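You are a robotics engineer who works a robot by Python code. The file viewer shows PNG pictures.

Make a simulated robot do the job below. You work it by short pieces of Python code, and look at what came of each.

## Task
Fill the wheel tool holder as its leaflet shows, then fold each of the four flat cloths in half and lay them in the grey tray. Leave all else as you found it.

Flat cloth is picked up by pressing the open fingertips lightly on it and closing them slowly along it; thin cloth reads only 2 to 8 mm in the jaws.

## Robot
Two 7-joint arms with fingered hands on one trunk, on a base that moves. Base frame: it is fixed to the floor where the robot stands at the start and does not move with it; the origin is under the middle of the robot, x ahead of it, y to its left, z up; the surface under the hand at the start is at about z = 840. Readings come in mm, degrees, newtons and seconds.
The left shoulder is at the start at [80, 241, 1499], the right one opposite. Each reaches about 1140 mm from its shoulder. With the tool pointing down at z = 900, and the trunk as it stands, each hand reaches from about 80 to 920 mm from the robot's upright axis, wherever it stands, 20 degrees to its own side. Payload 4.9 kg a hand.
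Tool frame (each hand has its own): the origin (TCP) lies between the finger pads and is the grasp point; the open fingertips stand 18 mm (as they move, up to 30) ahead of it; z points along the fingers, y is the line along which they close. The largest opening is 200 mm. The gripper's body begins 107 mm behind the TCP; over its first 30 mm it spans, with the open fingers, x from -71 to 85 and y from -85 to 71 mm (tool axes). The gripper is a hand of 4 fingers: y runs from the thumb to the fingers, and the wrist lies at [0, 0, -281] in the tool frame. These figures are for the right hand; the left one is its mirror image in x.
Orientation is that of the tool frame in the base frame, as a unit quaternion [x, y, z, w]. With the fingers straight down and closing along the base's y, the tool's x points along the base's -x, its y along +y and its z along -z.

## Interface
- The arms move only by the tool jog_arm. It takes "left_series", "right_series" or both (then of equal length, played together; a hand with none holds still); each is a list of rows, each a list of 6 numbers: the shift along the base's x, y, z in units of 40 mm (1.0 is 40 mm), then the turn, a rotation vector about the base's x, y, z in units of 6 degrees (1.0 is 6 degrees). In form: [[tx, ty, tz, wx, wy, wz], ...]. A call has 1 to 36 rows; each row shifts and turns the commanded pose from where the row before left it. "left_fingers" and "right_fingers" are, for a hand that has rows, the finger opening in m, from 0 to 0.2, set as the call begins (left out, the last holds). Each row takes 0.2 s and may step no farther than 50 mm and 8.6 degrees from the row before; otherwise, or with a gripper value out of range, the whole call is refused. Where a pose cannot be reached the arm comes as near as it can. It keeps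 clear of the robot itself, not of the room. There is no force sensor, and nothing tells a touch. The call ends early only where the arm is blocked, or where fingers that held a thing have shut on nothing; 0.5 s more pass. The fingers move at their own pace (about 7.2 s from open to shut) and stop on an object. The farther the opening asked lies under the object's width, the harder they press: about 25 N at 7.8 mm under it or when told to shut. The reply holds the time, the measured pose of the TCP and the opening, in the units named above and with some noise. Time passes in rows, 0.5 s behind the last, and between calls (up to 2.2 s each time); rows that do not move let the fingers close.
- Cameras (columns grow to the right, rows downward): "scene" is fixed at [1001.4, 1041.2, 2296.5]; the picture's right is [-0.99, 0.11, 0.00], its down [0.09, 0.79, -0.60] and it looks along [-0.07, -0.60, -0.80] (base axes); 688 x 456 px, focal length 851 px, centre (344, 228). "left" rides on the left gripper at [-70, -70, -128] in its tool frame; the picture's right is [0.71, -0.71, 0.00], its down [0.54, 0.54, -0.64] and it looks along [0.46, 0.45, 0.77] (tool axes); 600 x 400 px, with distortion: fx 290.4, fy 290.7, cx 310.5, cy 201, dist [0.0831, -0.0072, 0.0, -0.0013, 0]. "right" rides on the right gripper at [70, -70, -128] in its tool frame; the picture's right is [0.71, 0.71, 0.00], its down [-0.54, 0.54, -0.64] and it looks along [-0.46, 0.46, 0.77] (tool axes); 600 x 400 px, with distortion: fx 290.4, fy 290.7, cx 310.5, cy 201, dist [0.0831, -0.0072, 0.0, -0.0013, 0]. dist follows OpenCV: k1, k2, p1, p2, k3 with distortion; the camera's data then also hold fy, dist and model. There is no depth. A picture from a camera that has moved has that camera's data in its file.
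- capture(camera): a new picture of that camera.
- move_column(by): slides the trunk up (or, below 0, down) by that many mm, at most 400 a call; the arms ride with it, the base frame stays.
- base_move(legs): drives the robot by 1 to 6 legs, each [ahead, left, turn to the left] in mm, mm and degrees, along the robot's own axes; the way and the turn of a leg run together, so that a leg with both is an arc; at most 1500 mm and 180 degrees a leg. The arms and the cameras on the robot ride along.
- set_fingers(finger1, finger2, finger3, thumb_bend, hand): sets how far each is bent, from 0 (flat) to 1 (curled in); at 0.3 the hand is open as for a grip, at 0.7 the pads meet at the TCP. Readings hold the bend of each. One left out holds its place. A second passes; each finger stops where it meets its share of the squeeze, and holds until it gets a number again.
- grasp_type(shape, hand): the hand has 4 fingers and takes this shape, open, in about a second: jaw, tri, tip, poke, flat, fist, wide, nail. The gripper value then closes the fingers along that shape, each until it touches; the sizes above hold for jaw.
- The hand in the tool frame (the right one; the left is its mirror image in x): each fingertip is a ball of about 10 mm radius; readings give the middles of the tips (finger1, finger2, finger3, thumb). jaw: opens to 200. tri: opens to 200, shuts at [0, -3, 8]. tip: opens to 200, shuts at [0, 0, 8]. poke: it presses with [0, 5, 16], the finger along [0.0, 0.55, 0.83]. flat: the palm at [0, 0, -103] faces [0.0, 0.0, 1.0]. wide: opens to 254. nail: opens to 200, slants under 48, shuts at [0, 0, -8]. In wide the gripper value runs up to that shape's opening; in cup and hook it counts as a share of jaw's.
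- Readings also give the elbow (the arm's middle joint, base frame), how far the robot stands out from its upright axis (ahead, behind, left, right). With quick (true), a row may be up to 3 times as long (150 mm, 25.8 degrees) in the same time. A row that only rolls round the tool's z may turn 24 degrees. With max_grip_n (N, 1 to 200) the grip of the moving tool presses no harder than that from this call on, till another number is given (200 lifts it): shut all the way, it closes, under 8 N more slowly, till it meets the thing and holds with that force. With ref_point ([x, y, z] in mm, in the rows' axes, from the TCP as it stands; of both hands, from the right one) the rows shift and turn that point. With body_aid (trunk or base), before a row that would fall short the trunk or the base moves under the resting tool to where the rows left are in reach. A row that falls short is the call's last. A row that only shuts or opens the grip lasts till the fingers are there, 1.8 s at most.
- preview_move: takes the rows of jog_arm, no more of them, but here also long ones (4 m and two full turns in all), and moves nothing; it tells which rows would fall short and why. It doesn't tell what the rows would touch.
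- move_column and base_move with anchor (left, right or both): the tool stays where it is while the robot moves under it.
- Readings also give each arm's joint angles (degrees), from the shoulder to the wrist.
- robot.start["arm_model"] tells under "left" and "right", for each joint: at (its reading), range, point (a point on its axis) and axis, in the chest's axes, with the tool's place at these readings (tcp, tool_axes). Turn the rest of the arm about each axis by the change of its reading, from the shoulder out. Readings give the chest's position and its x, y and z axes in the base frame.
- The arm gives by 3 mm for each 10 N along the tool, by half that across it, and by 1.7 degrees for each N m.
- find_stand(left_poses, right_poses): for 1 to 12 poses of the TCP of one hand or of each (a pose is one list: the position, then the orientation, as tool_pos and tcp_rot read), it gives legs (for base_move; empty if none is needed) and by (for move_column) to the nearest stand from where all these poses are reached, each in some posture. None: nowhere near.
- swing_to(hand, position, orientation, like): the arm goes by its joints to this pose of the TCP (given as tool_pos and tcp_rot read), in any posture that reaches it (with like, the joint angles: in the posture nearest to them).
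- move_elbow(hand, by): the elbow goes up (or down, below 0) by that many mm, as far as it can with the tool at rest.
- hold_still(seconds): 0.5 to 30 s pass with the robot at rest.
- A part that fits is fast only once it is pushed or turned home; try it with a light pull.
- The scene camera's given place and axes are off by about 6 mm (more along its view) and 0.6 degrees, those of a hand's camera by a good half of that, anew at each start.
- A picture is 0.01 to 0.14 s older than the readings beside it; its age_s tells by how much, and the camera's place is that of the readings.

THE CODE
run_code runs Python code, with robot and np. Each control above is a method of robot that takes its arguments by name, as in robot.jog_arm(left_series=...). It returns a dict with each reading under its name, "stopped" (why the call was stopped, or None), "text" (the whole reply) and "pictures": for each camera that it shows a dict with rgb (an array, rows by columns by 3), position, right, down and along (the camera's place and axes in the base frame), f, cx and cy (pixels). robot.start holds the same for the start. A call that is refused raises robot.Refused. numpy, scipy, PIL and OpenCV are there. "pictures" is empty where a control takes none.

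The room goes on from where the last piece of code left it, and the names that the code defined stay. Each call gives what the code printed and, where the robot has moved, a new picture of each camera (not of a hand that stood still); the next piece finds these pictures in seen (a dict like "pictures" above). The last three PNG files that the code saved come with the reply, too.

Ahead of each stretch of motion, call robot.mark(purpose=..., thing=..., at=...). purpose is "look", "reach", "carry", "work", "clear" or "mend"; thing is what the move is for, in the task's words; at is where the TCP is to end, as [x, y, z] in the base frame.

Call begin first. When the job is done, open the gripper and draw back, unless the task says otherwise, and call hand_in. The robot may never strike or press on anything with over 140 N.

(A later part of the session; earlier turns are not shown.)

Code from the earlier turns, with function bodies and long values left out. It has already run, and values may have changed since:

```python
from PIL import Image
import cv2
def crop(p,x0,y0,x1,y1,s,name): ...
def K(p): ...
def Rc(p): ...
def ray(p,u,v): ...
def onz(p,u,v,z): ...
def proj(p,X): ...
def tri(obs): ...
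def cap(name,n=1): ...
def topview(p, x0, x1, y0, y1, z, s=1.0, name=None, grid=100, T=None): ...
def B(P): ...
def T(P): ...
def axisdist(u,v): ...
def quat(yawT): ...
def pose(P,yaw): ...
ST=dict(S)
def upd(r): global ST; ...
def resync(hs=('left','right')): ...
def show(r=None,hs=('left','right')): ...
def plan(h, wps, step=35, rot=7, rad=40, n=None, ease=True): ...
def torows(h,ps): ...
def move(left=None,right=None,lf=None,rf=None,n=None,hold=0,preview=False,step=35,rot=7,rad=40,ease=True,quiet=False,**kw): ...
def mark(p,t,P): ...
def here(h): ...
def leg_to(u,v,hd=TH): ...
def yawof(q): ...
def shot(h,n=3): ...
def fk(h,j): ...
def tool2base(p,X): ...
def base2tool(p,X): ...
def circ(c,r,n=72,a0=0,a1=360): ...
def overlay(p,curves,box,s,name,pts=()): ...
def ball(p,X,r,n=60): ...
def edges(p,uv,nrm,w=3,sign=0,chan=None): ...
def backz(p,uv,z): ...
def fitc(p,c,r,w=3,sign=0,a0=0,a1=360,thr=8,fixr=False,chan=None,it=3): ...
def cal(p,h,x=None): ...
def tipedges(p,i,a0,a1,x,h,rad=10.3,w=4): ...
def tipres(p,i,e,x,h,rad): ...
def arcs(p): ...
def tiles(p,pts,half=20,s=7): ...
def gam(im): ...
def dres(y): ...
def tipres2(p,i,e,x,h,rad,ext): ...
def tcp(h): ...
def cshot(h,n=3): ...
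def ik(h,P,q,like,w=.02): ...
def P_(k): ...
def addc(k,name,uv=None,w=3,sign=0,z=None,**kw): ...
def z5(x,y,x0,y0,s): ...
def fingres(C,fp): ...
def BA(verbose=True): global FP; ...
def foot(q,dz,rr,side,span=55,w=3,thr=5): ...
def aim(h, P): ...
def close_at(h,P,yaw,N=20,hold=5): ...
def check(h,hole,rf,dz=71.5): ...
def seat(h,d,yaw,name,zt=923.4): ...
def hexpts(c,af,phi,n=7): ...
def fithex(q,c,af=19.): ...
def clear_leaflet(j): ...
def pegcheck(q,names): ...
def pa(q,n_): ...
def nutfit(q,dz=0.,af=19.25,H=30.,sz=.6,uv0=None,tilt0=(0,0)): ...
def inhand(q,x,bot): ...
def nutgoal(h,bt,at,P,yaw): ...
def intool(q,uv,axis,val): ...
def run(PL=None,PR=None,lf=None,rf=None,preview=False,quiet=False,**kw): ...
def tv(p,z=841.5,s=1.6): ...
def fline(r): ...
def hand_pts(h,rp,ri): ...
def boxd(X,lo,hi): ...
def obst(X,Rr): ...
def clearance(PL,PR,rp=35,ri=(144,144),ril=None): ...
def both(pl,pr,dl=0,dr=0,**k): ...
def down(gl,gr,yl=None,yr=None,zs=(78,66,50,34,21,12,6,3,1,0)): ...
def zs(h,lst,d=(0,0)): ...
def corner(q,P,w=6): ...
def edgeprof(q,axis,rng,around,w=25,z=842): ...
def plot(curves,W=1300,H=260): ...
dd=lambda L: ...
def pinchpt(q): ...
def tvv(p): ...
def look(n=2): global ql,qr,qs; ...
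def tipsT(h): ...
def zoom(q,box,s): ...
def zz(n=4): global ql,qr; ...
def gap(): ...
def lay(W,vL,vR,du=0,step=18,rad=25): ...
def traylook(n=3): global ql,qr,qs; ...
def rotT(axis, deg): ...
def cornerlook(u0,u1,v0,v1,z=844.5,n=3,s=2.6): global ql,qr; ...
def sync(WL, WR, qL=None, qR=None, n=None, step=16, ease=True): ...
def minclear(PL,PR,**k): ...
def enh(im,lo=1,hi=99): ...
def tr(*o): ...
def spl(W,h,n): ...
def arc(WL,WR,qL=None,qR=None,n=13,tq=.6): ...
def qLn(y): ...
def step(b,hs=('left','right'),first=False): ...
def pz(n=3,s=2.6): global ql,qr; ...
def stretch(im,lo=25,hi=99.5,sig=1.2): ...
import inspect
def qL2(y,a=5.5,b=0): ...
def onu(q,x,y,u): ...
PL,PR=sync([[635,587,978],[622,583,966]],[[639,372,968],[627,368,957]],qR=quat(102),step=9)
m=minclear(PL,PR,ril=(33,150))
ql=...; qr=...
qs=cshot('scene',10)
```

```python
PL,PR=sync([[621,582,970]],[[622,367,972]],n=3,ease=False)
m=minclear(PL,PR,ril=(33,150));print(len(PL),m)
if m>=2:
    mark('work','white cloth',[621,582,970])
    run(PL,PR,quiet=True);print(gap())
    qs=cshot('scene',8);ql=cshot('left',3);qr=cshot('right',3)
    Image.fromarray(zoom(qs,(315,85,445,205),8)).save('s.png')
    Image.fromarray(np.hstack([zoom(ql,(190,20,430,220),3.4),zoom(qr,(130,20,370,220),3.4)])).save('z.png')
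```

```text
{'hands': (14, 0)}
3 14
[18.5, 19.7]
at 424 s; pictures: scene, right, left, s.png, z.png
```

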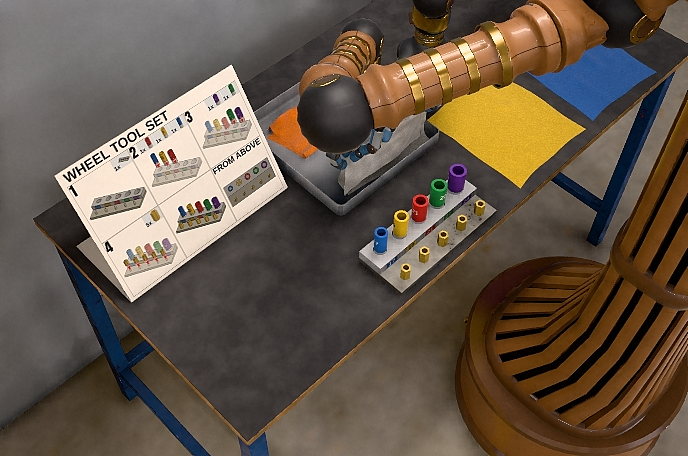

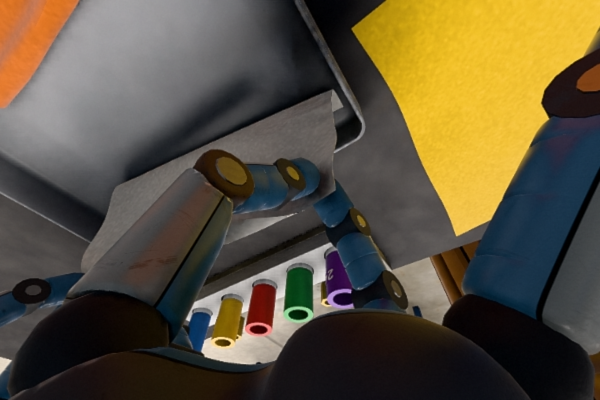

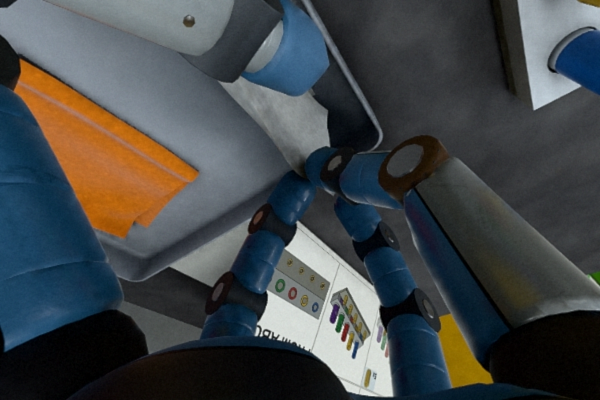

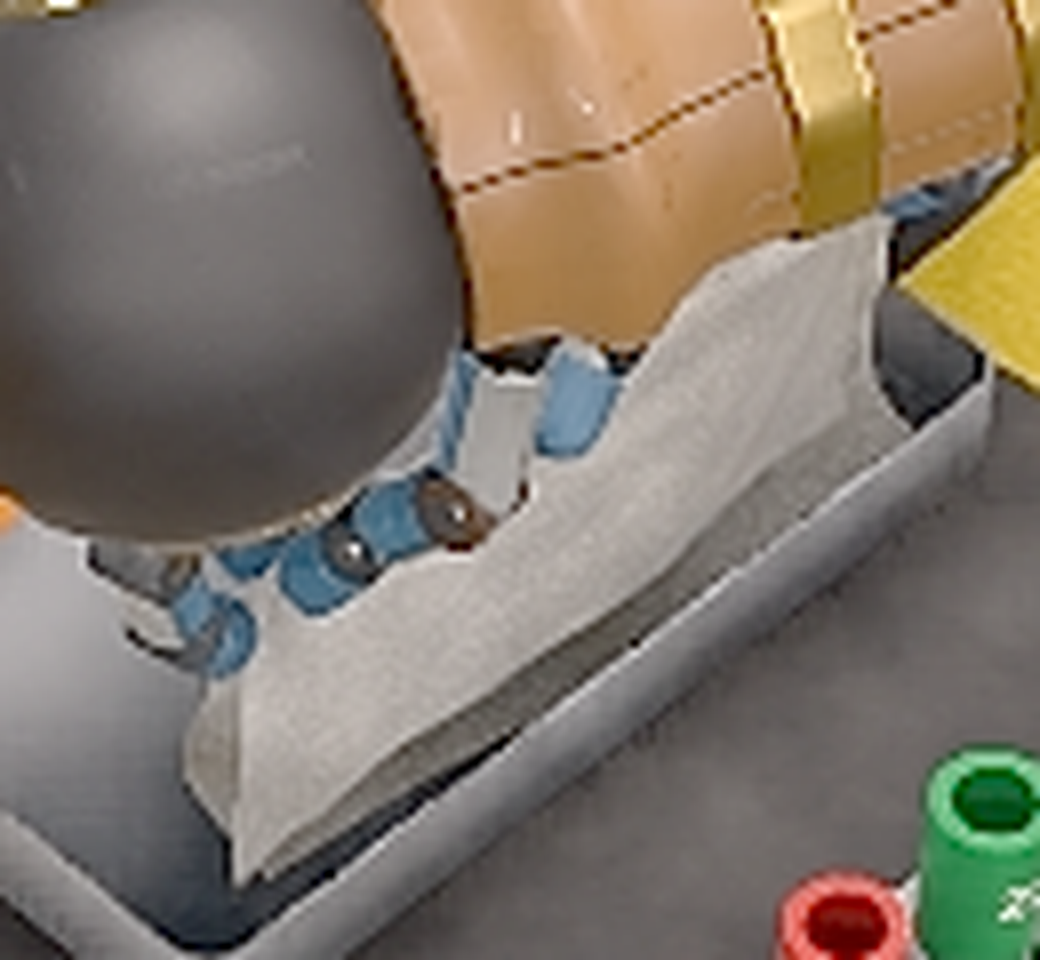

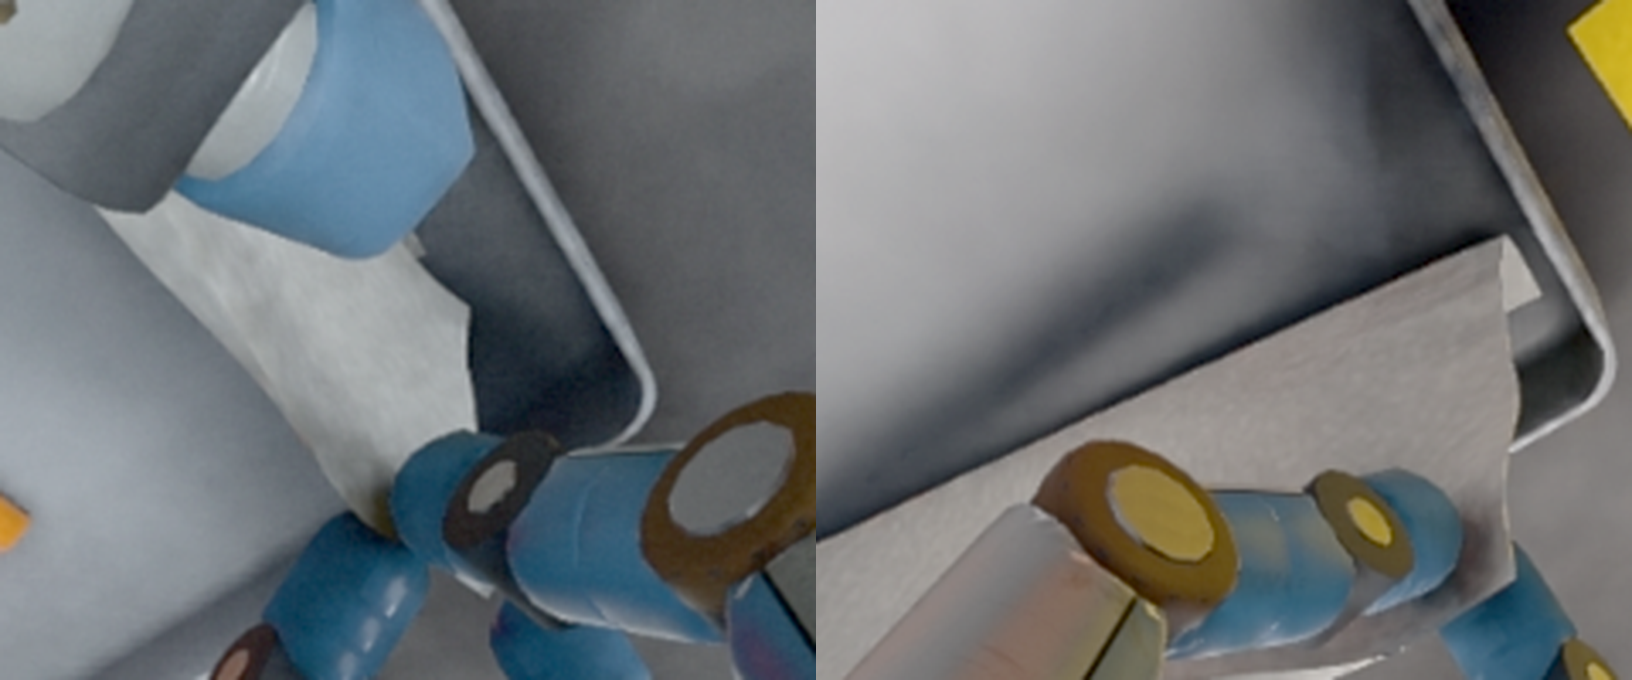

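```python
for u in (608,614): print(onu(qs,421.2,136.5,u))
PL,PR=sync([[626,582,963],[645,583,953],[680,586,920],[711,589,876]],[[626,367,960],[647,368,946],[681,371,914],[708,374,876]],step=13)
m=minclear(PL,PR,ril=(33,150));print(len(PL),m)
if m>=2:
    mark('work','white cloth',[711,589,876])
    run(PL,PR,quiet=True);print(gap())
    qs=cshot('scene',6);ql=cshot('left',3);qr=cshot('right',3)
    Image.fromarray(zoom(qs,(275,65,445,215),6.5)).save('s.png')
    Image.fromarray(np.hstack([gam(topview(q,570,830,310,670,848,2.2,None,T=B,grid=50)) for q in(ql,qr)])).save('t.png')
```

```text
[608.  370.1 869.5]
[614.  362.3 859. ]
{'l_tray': (0, 12), 'l_leaflet': (41, 12), 'r_tray': (17, 12), 'hands': (15, 3)}
13 0
at 424 s; pictures: none, as the robot has not moved
```

```python
PL,PR=sync([[626,582,963],[645,582,953],[680,582,920],[711,583,878]],[[626,367,960],[647,367,946],[681,367,914],[708,368,876]],step=13)
m=minclear(PL,PR,ril=(33,150));print(len(PL),m)
if m>=4:
    mark('work','white cloth',[711,583,878])
    run(PL,PR,quiet=True);print(gap())
    qs=cshot('scene',6);ql=cshot('left',3);qr=cshot('right',3)
    Image.fromarray(zoom(qs,(275,65,445,215),6.5)).save('s.png')
    Image.fromarray(np.hstack([gam(topview(q,570,830,310,670,848,2.2,None,T=B,grid=50)) for q in(ql,qr)])).save('t.png')
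```

```text
{'l_tray': (5, 12), 'l_leaflet': (45, 12), 'r_tray': (11, 12), 'hands': (15, 3)}
13 5
[18.5, 19.7]
at 427 s; pictures: scene, right, left, s.png, t.png
```

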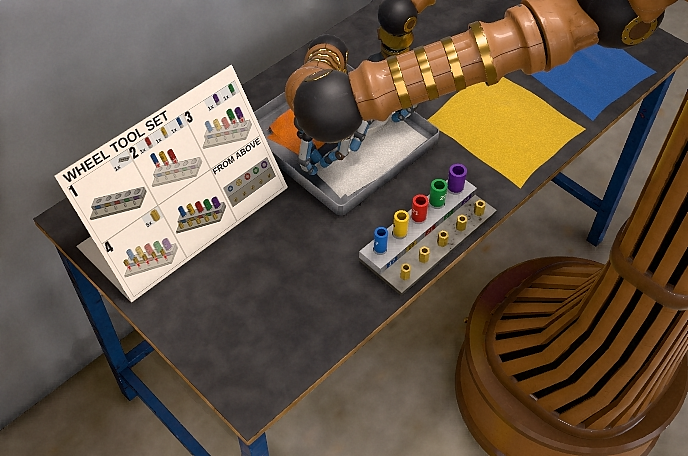

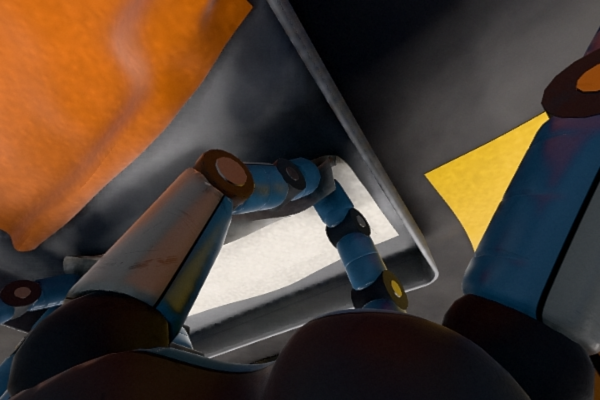

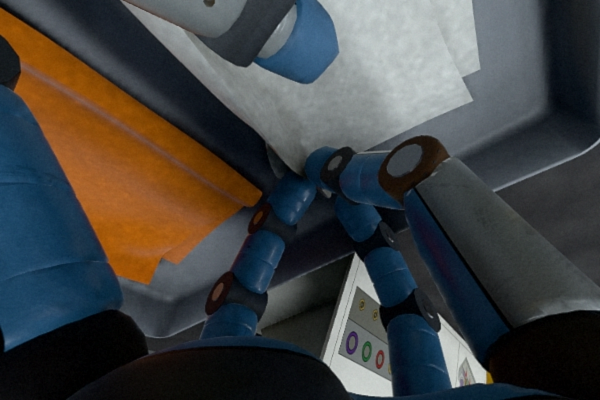

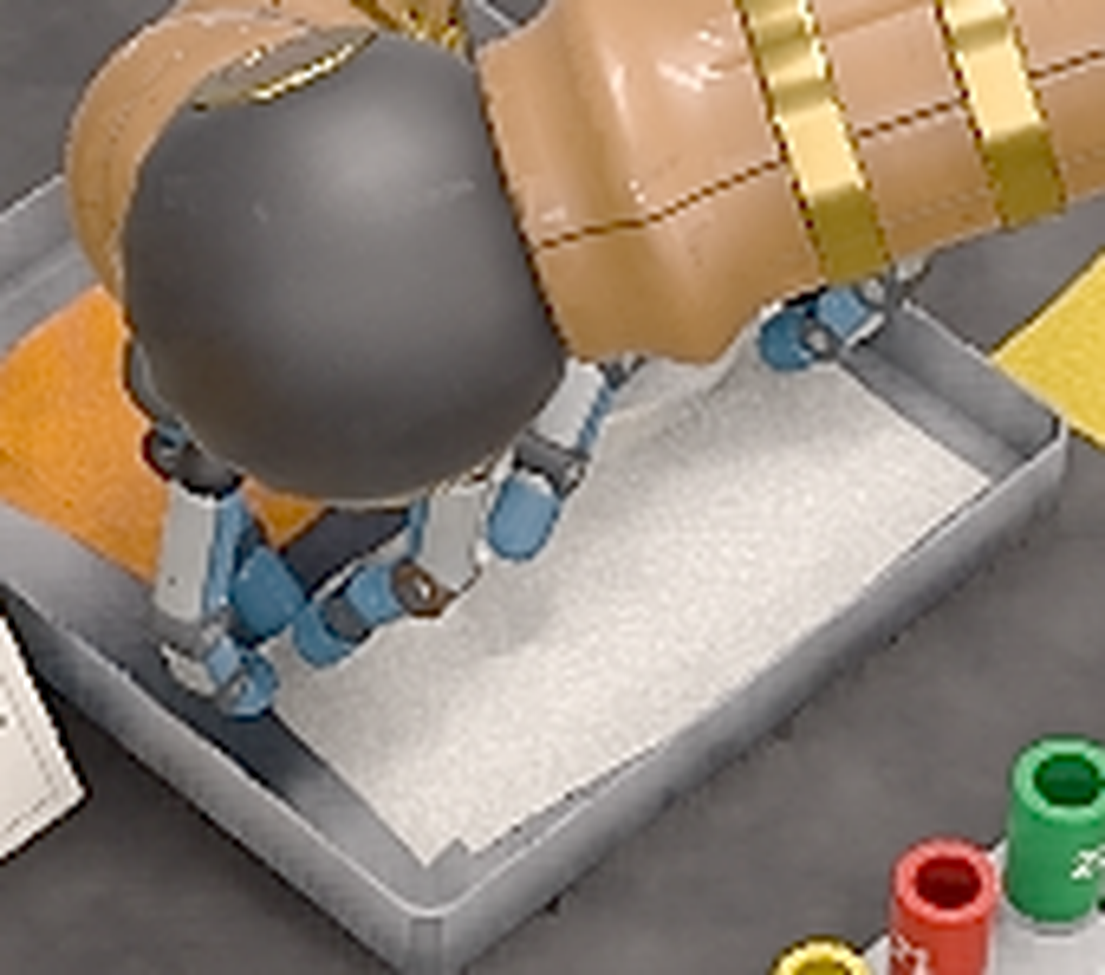

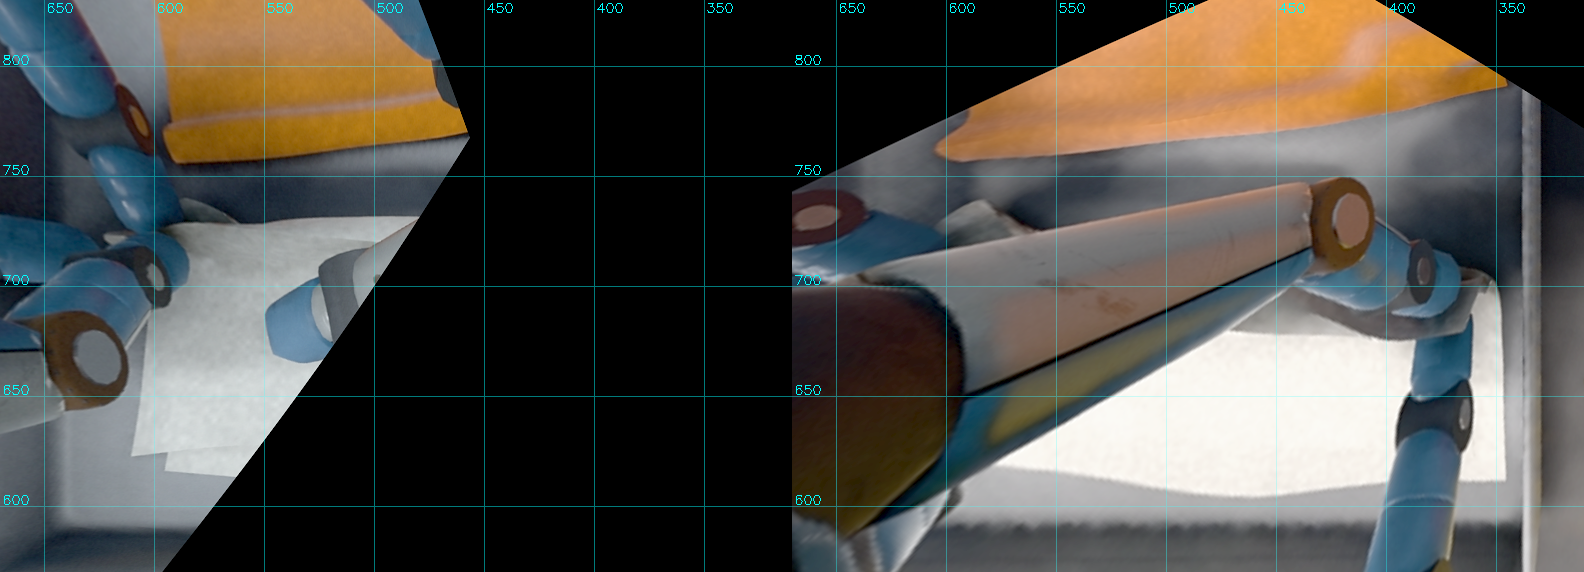

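```python
qr=cshot('right',8)
im=topview(qr,585,730,325,620,848,4.5,None,T=B,grid=0)
g=cv2.GaussianBlur(im.astype(np.float32).mean(2),(0,0),2);a,b=np.percentile(g[g>170],[8,99.5])
x=np.clip((g-a)/(b-a),0,1);Image.fromarray((np.stack([x]*3,2)*200+im*.2).astype(np.uint8)).save('t.png')
qs=cshot('scene',12)
Image.fromarray(stretch(zoom(qs,(325,110,440,205),9),lo=55,sig=3)).save('s.png')
```

```text
at 427 s; pictures: t.png, s.png
```

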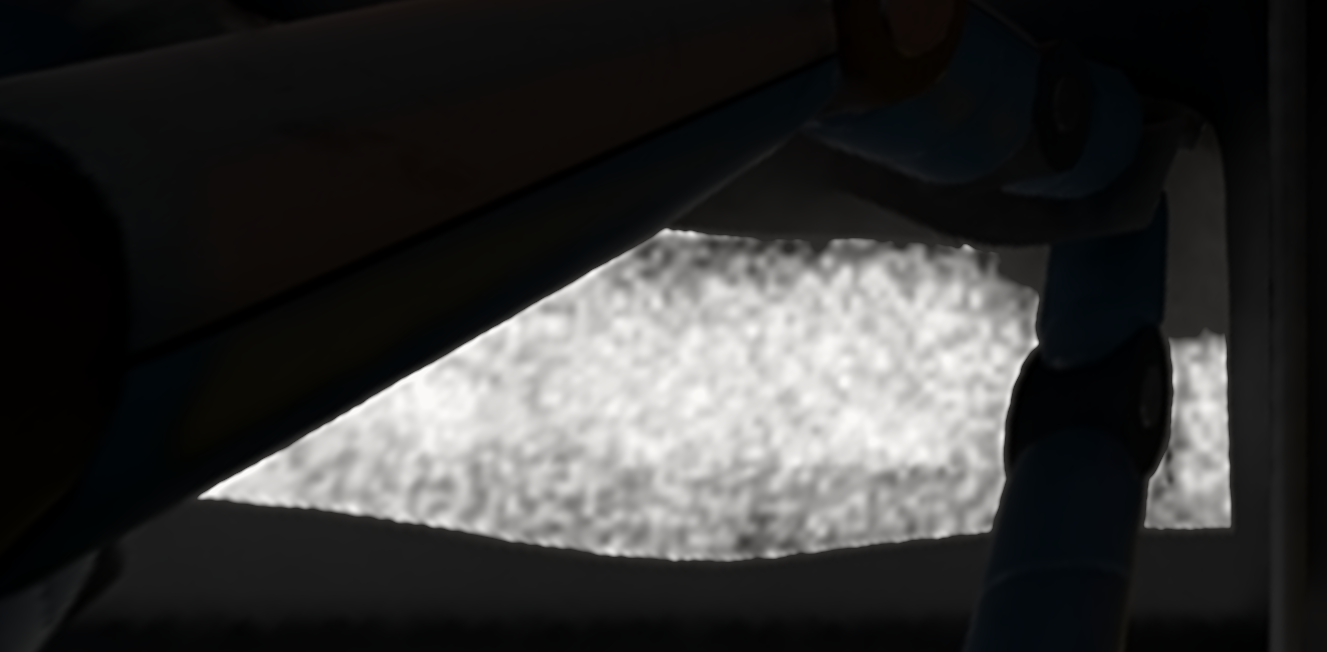

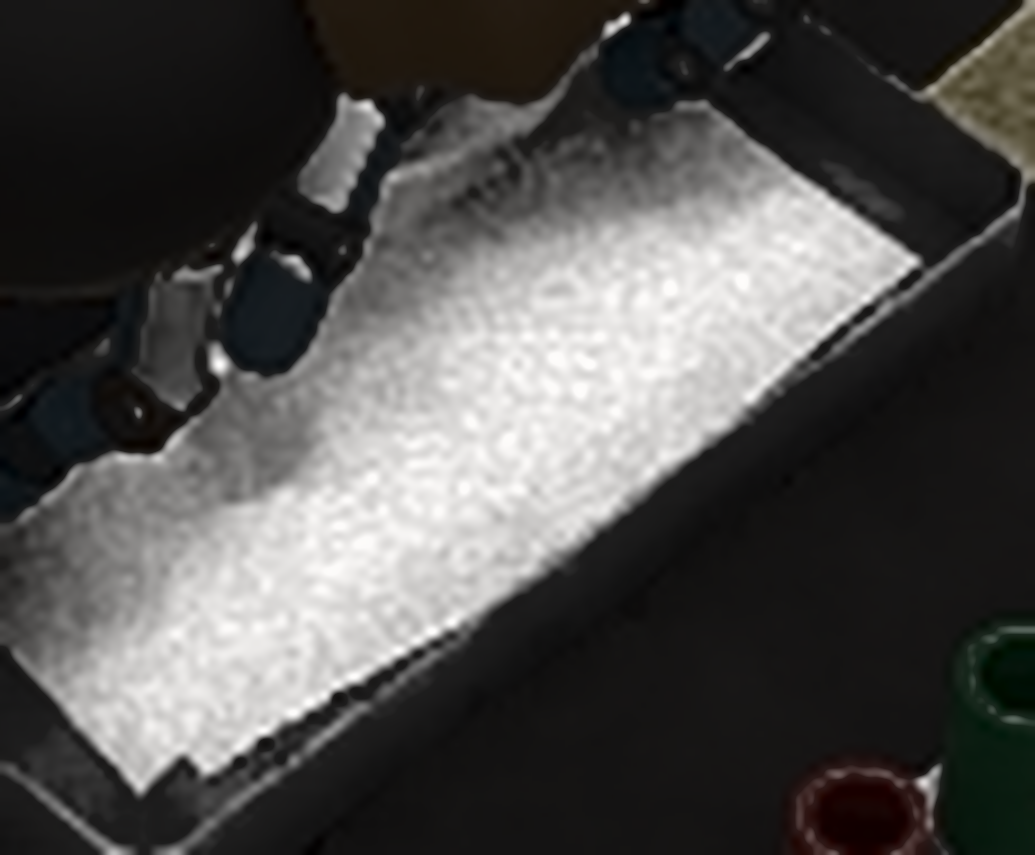

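```python
PL,PR=sync([[722,583,882],[738,580,900],[735,575,945]],[[724,368,875],[744,368,880],[742,366,930]],n=8)
m=minclear(PL,PR,rp=33,ril=(33,150));print(len(PL),m)
if m>=4:
    mark('clear','white cloth',[735,575,945])
    upd(robot.set_fingers(thumb_bend=.615,finger2=.68,hand='right'))
    upd(robot.set_fingers(finger2=.615,thumb_bend=.68,hand='left'))
    print(gap())
    run(PL,PR,quiet=True)
    qs=cshot('scene',6);ql=cshot('left',3);qr=cshot('right',3)
    Image.fromarray(zoom(qs,(275,65,445,215),6.5)).save('s.png')
    Image.fromarray(np.hstack([gam(topview(q,570,830,310,670,848,2.2,None,T=B,grid=50)) for q in(ql,qr)])).save('t.png')
```

```text
{'l_tray': (6, 0), 'l_leaflet': (39, 2), 'r_tray': (11, 1), 'hands': (9, 5)}
8 6
[41.4, 47.0]
at 432 s; pictures: scene, right, left, s.png, t.png
```

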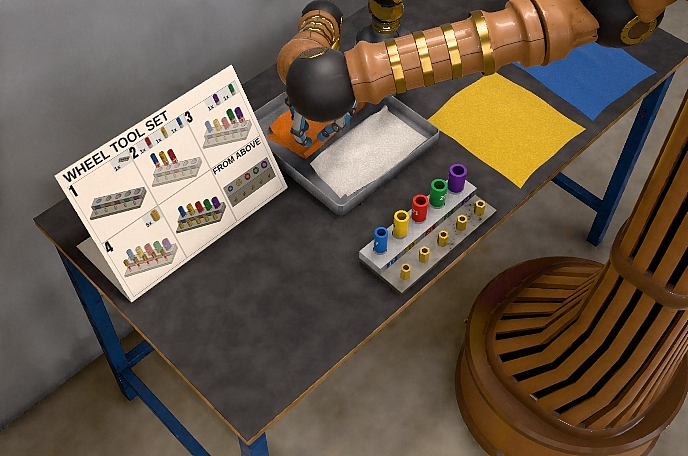

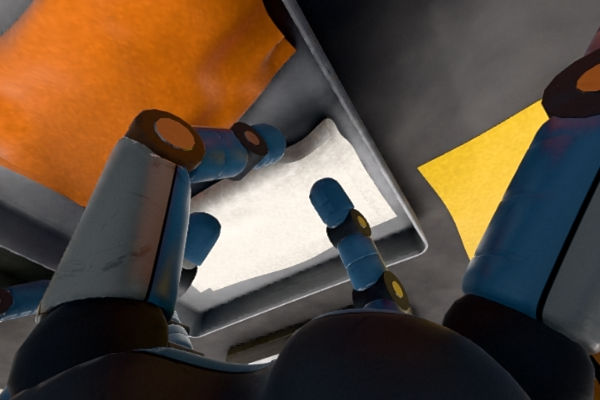

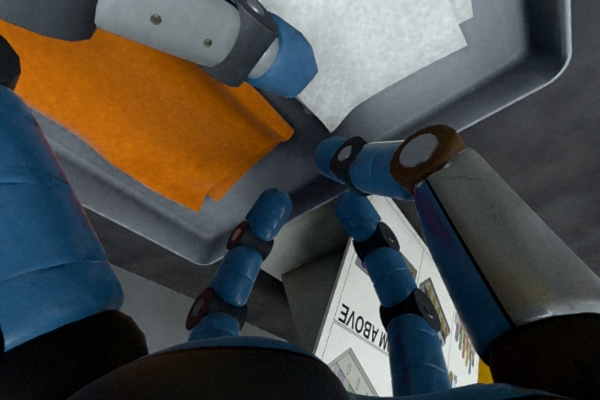

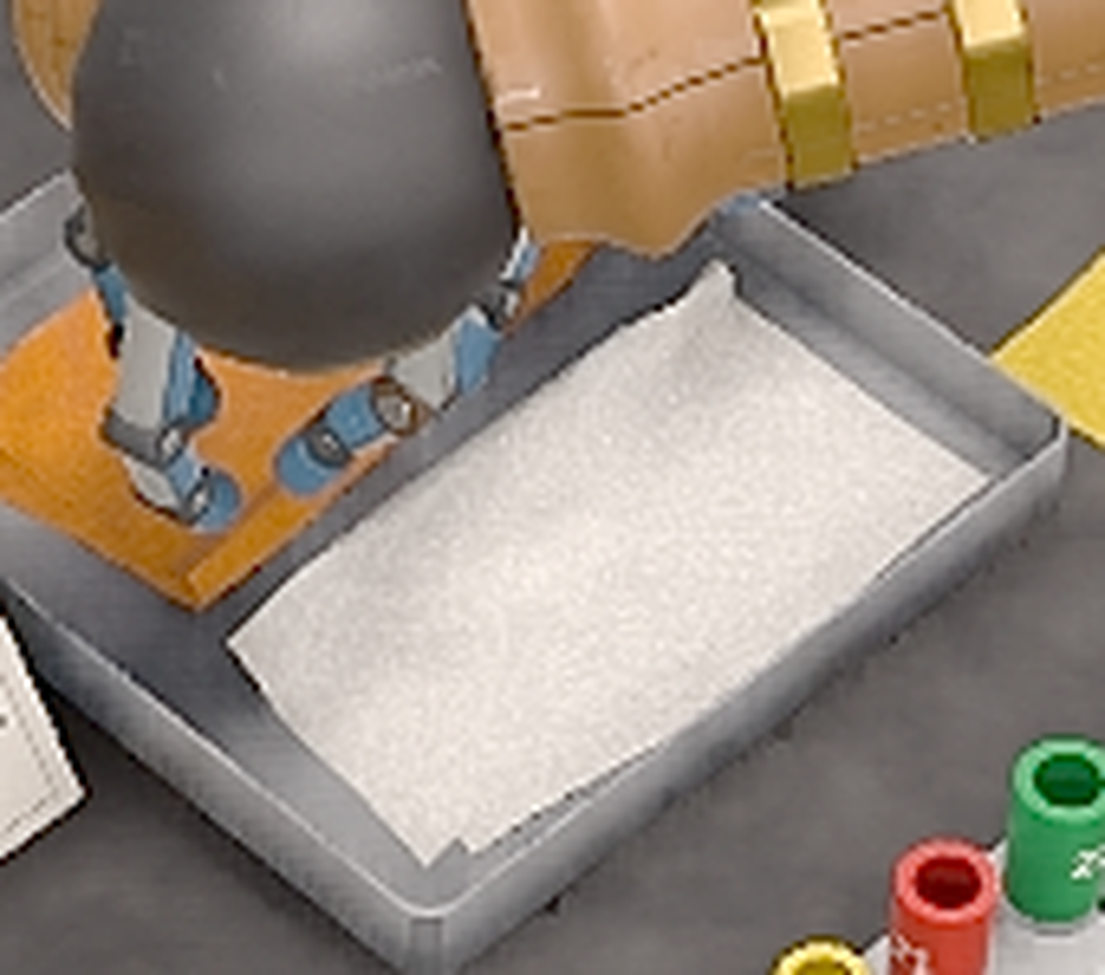

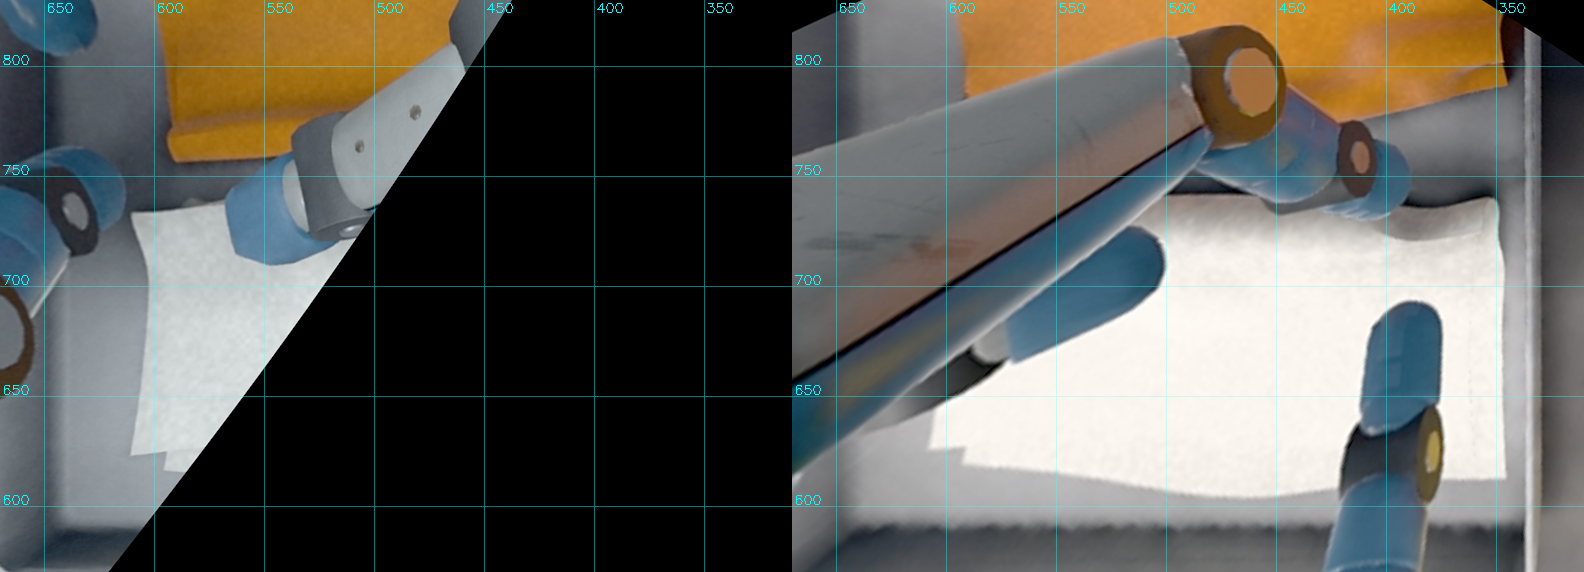

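```python
qs=cshot('scene',8)
im=topview(qs,340,700,20,340,842,3,None,T=B,grid=0)
def outline(im,m,u1,v1,s):
    m=cv2.morphologyEx(m.astype(np.uint8),cv2.MORPH_OPEN,np.ones((3,3)))
    n,lab,st,_=cv2.connectedComponentsWithStats(m);k=1+np.argmax(st[1:,4]);m=lab==k
    return m
def edges(m,u1,v1,s,us,vs):
    for u in us:
        r=np.where(m[int((u1-u)*s)])[0]
        if len(r):print('u',u,'v',round(v1-r.min()/s,1),round(v1-(r.max()+1)/s,1))
    for v in vs:
        r=np.where(m[:,int((v1-v)*s)])[0]
        if len(r):a,b=u1-r.min()/s,u1-(r.max()+1)/s;print('v',v,'u',round(a,1),round(b,1),'mid',round((a+b)/2,1),'len',round(a-b))
x=im.astype(int);m=outline(im,(x[...,0]-x[...,2]>80)&(x[...,1]>100),700,340,3)
edges(m,700,340,3,(390,430,475,515,555,600,640),(295,285,270,230,180,130,85,70,60))
Image.fromarray(topview(qs,340,700,20,340,842,2.5,None,T=B,grid=50)).save('s.png')
print(np.round(T(onz(qr,417.5,167.5,842)),1))
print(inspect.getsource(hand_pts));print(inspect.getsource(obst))
```

```text
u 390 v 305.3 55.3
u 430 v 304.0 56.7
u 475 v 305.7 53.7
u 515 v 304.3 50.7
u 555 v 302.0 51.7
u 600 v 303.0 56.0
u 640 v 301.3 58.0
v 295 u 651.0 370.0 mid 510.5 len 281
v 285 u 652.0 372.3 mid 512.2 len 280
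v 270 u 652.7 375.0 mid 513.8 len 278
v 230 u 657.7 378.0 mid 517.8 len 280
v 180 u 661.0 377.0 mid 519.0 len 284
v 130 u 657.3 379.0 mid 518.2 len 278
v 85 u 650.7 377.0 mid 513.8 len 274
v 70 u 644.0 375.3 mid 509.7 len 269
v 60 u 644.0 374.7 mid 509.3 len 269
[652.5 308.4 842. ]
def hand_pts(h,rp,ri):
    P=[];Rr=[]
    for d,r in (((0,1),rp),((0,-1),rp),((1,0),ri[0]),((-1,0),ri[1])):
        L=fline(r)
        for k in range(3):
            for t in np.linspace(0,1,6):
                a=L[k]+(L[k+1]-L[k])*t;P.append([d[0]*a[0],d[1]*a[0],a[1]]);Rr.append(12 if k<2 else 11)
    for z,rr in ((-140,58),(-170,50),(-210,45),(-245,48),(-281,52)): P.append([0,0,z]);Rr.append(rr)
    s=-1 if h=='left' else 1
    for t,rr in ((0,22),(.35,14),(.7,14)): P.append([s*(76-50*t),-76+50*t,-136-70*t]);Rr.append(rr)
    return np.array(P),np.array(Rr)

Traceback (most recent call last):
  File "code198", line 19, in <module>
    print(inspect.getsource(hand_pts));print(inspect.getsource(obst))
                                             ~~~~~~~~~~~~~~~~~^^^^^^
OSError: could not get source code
at 432 s; pictures: s.png
```

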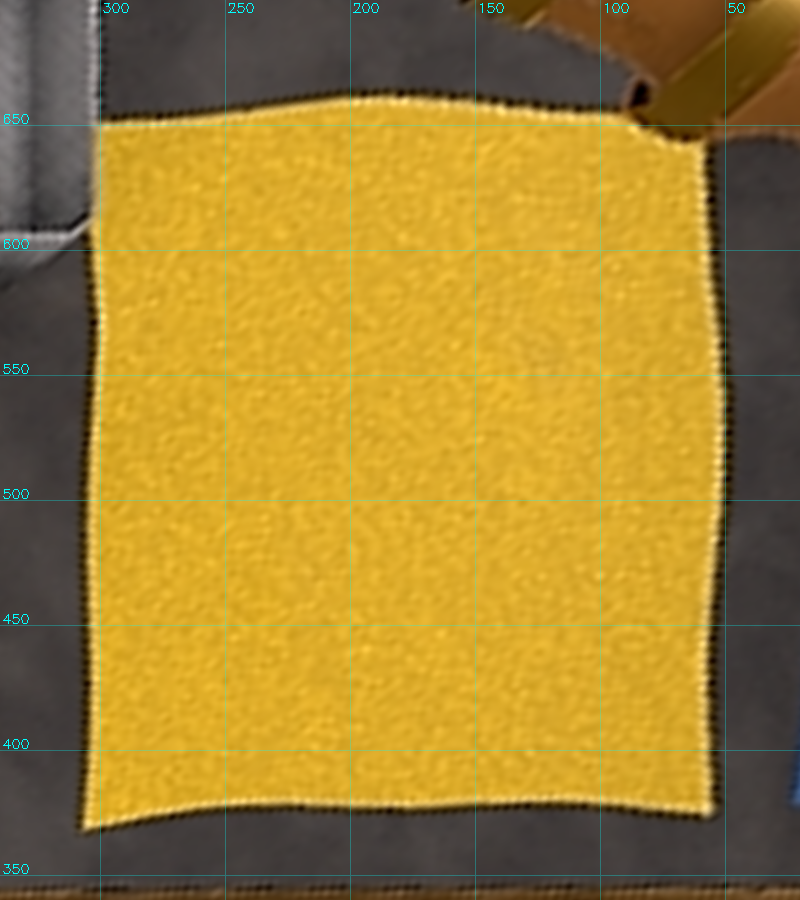

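```python
qYL=qL2(-80,5.5,.4);qYR=rotT([0,1,0],.4)*quat(100.5)
gl=np.array([534.5,291,858.7]);gr=np.array([540.,73,858.7])
pl=[([670,480,962],None),([560,325,945],qYL),(gl+[0,0,45],None),(gl+[0,0,12],None)]
pr=[([676,263,958],None),([565,107,945],qYR),(gr+[0,0,45],None),(gr+[0,0,12],None)]
PL,PR=both(pl,pr,step=34,rad=60);m=minclear(PL,PR,rp=45,ril=(33,150));print(len(PL),m);run(PL,PR,preview=True)
```

```text
{'l_holder': (55, 14), 'l_tray': (17, 14), 'r_tray': (36, 0), 'hands': (8, 7)}
15 8
every row is in reach
left fingertips at the last pose, as now bent (base frame): [[459.0, -355.0, 873.0], [584.0, -263.0, 863.0], [581.0, -218.0, 866.0], [550.0, -233.0, 863.0]]
right fingertips at the last pose, as now bent (base frame): [[289.0, -495.0, 890.0], [379.0, -370.0, 862.0], [492.0, -264.0, 891.0], [414.0, -401.0, 862.0]]
at 432 s; pictures: scene
```

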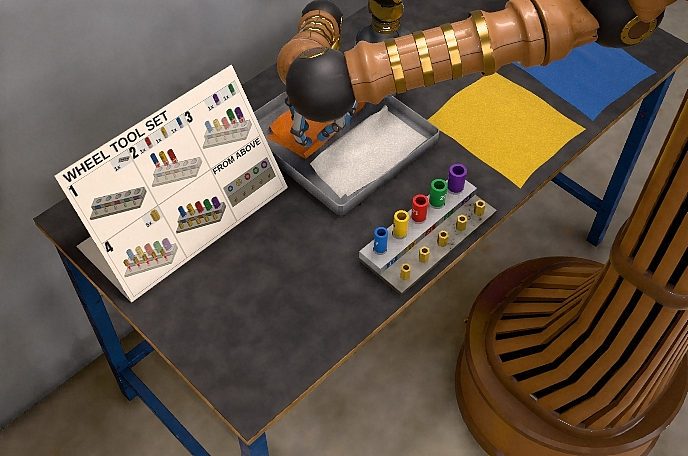

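```python
mark('reach','yellow cloth',gl)
upd(robot.set_fingers(finger2=.688,thumb_bend=.475,hand='left'))
upd(robot.set_fingers(finger2=.475,thumb_bend=.688,hand='right'))
run(PL,PR)
print(tipsT('left'),tipsT('right'),gap())
cornerlook(350,690,10,350,z=842,n=3,s=2.2)
```

```text
t 438.4 stopped None
left T [536.5 291.8 871. ] cmd [534.5 291.  870.7] yaw/tilt [-80.    5.6] open 151.1 elbow [ 538.7  660.3 1278. ] j [40.9, 63.9, -127.3, 121.0, 48.9, -81.5, 104.2]
   tips [[-149.6, 0.3, -17.5], [-0.1, 15.1, 7.5], [32.2, 0.4, 7.5], [0.0, -66.4, 7.8]] [0.0, 0.68, 0.61, 0.47]
right T [540.   73.9 870.6] cmd [540.   73.  870.7] yaw/tilt [100.7   0.5] open 141.5 elbow [ 582.4 -281.1 1363. ] j [36.2, 76.3, -135.3, 122.9, 50.2, -63.1, -88.5]
   tips [[153.2, 0.1, -19.8], [-0.6, 65.7, 7.9], [-153.6, 0.2, -20.7], [-0.1, -15.3, 7.8]] [0.0, 0.47, 0.0, 0.68]
[[562.8 143.5 873.7]
 [551.2 295.  863.5]
 [531.2 324.1 866.7]
 [470.9 281.  863.5]] [[568.4 -76.6 890.2]
 [475.2  62.3 863.2]
 [511.5 224.8 891.5]
 [554.9  76.9 862.7]] [81.5, 81.0]
at 438 s; pictures: scene, right, left, t.png
```

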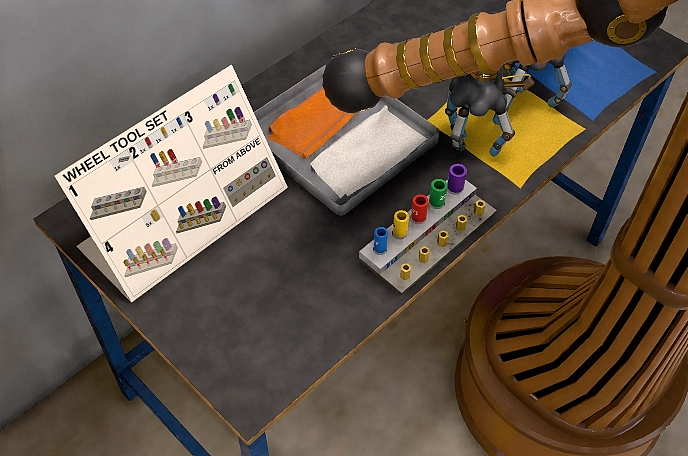

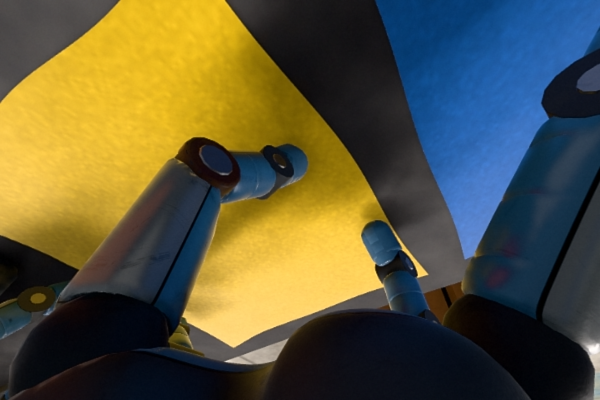

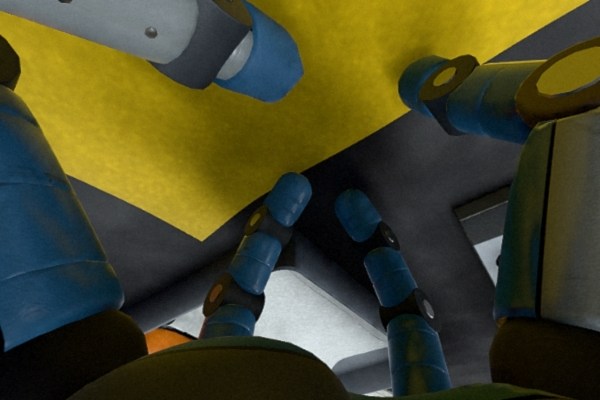

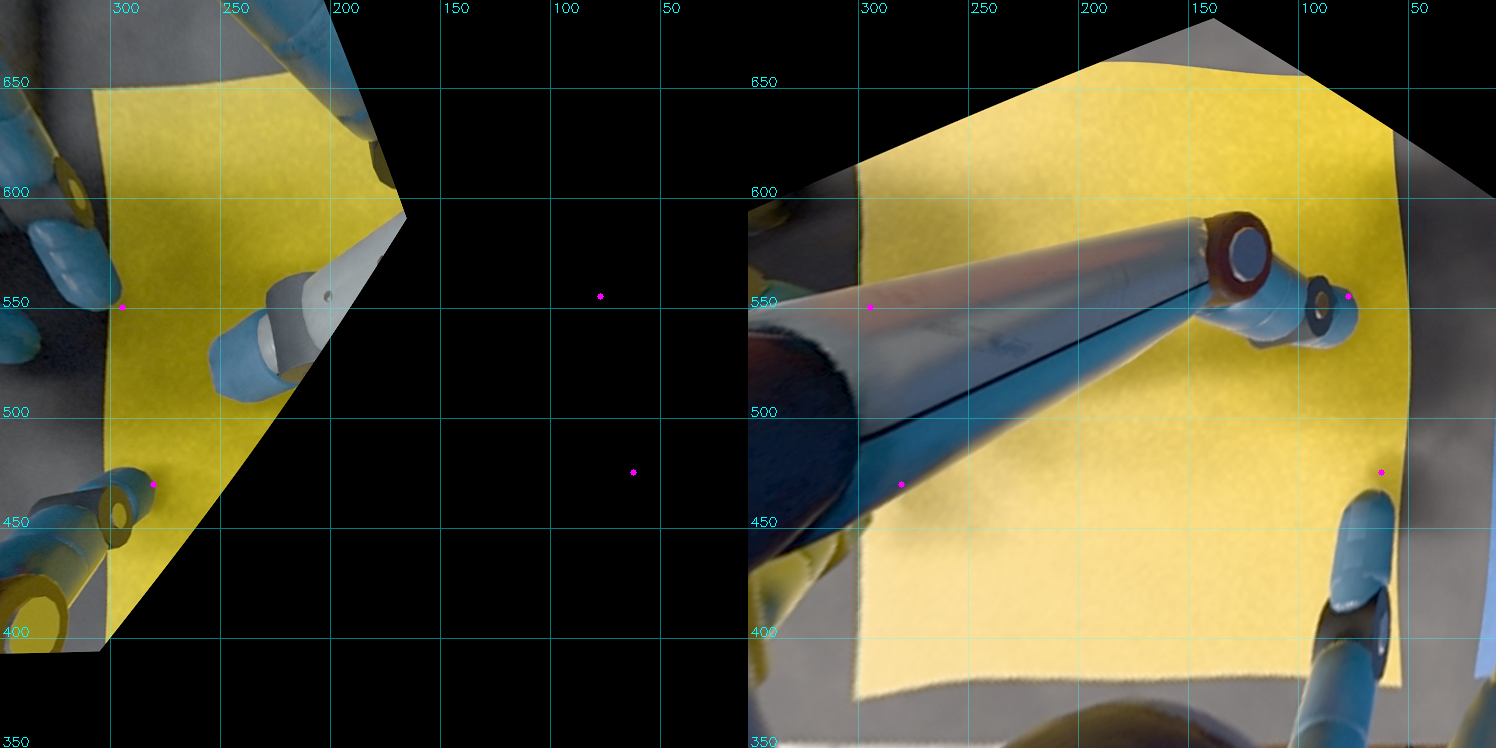

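```python
gl=np.array([534.5,288.5,857.7]);gr=np.array([540.,72,858.2])
PL=[(B(gl+[0,0,z]),qYL) for z in (8,4,1.5,0)];PR=[(B(gr+[0,0,z]),qYR) for z in (8,4,1.5,0)]
m=minclear(PL,PR,rp=45,ril=(33,150))
def press(): return [round(float(T(ST[h+'_tool_pos'])[2]-here(h)[2]),1) for h in('left','right')]
def stepn(b,hs=('left','right')):
    for h in hs: upd(robot.set_fingers(hand=h,**({'thumb_bend':b} if h=='left' else {'finger2':b})))
    print(b,gap(),press(),tipsT('left')[[3,1]].tolist(),tipsT('right')[[1,3]].tolist())
if m>=3:
    run(PL,PR,quiet=True);print(press(),tipsT('left')[[3,1]].tolist(),tipsT('right')[[1,3]].tolist())
```

```text
{'l_holder': (54, 3), 'l_tray': (20, 3), 'hands': (9, 0)}
[1.9, 1.0] [[471.0, 278.3, 851.9], [549.9, 292.3, 851.7]] [[474.8, 60.8, 852.3], [554.9, 76.1, 851.2]]
at 440 s; pictures: scene, right, left
```

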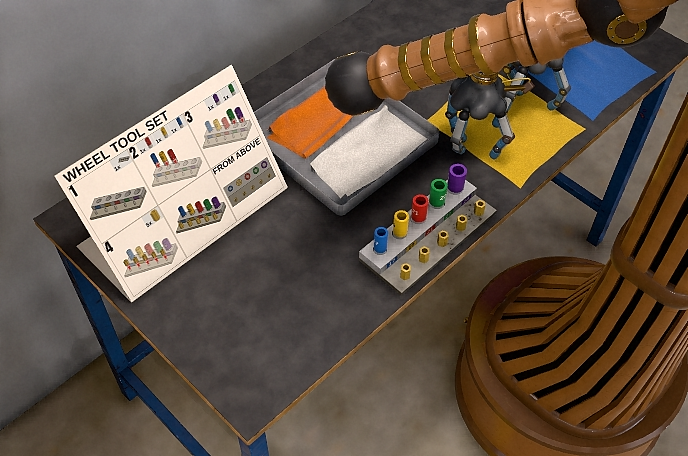

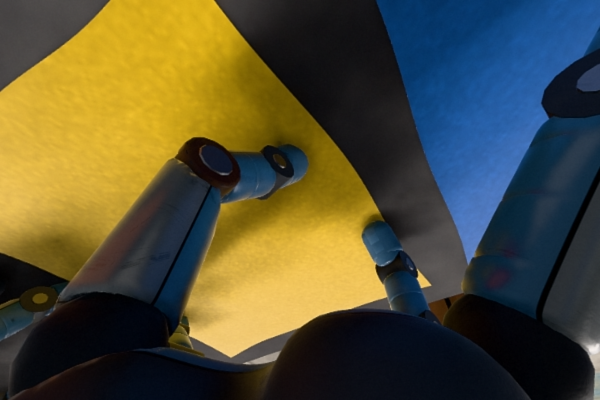

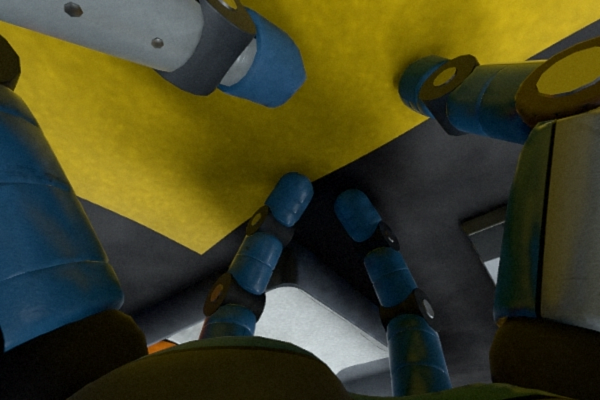

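```python
mark('work','yellow cloth',gl)
qYR=rotT([0,1,0],-.15)*quat(100.5)
run(None,[(B(np.array([540.,72,857.9])),qYR)],quiet=True);print(press(),tipsT('right')[[1,3]].tolist())
stepn(.53)
cornerlook(350,690,10,350,z=842,n=3,s=2.2)
Image.fromarray(np.hstack([enh(zoom(ql,(200,30,500,280),2.6)),enh(zoom(qr,(180,50,480,300),2.6))])).save('z.png')
```

```text
[1.5, 1.8] [[474.6, 60.8, 852.2], [554.8, 76.1, 851.9]]
0.53 [63.5, 70.6] [1.4, 1.8] [[484.7, 280.9, 850.9], [547.3, 291.9, 851.5]] [[482.5, 62.5, 852.3], [551.9, 75.3, 851.6]]
at 443 s; pictures: scene, left, t.png, z.png
```

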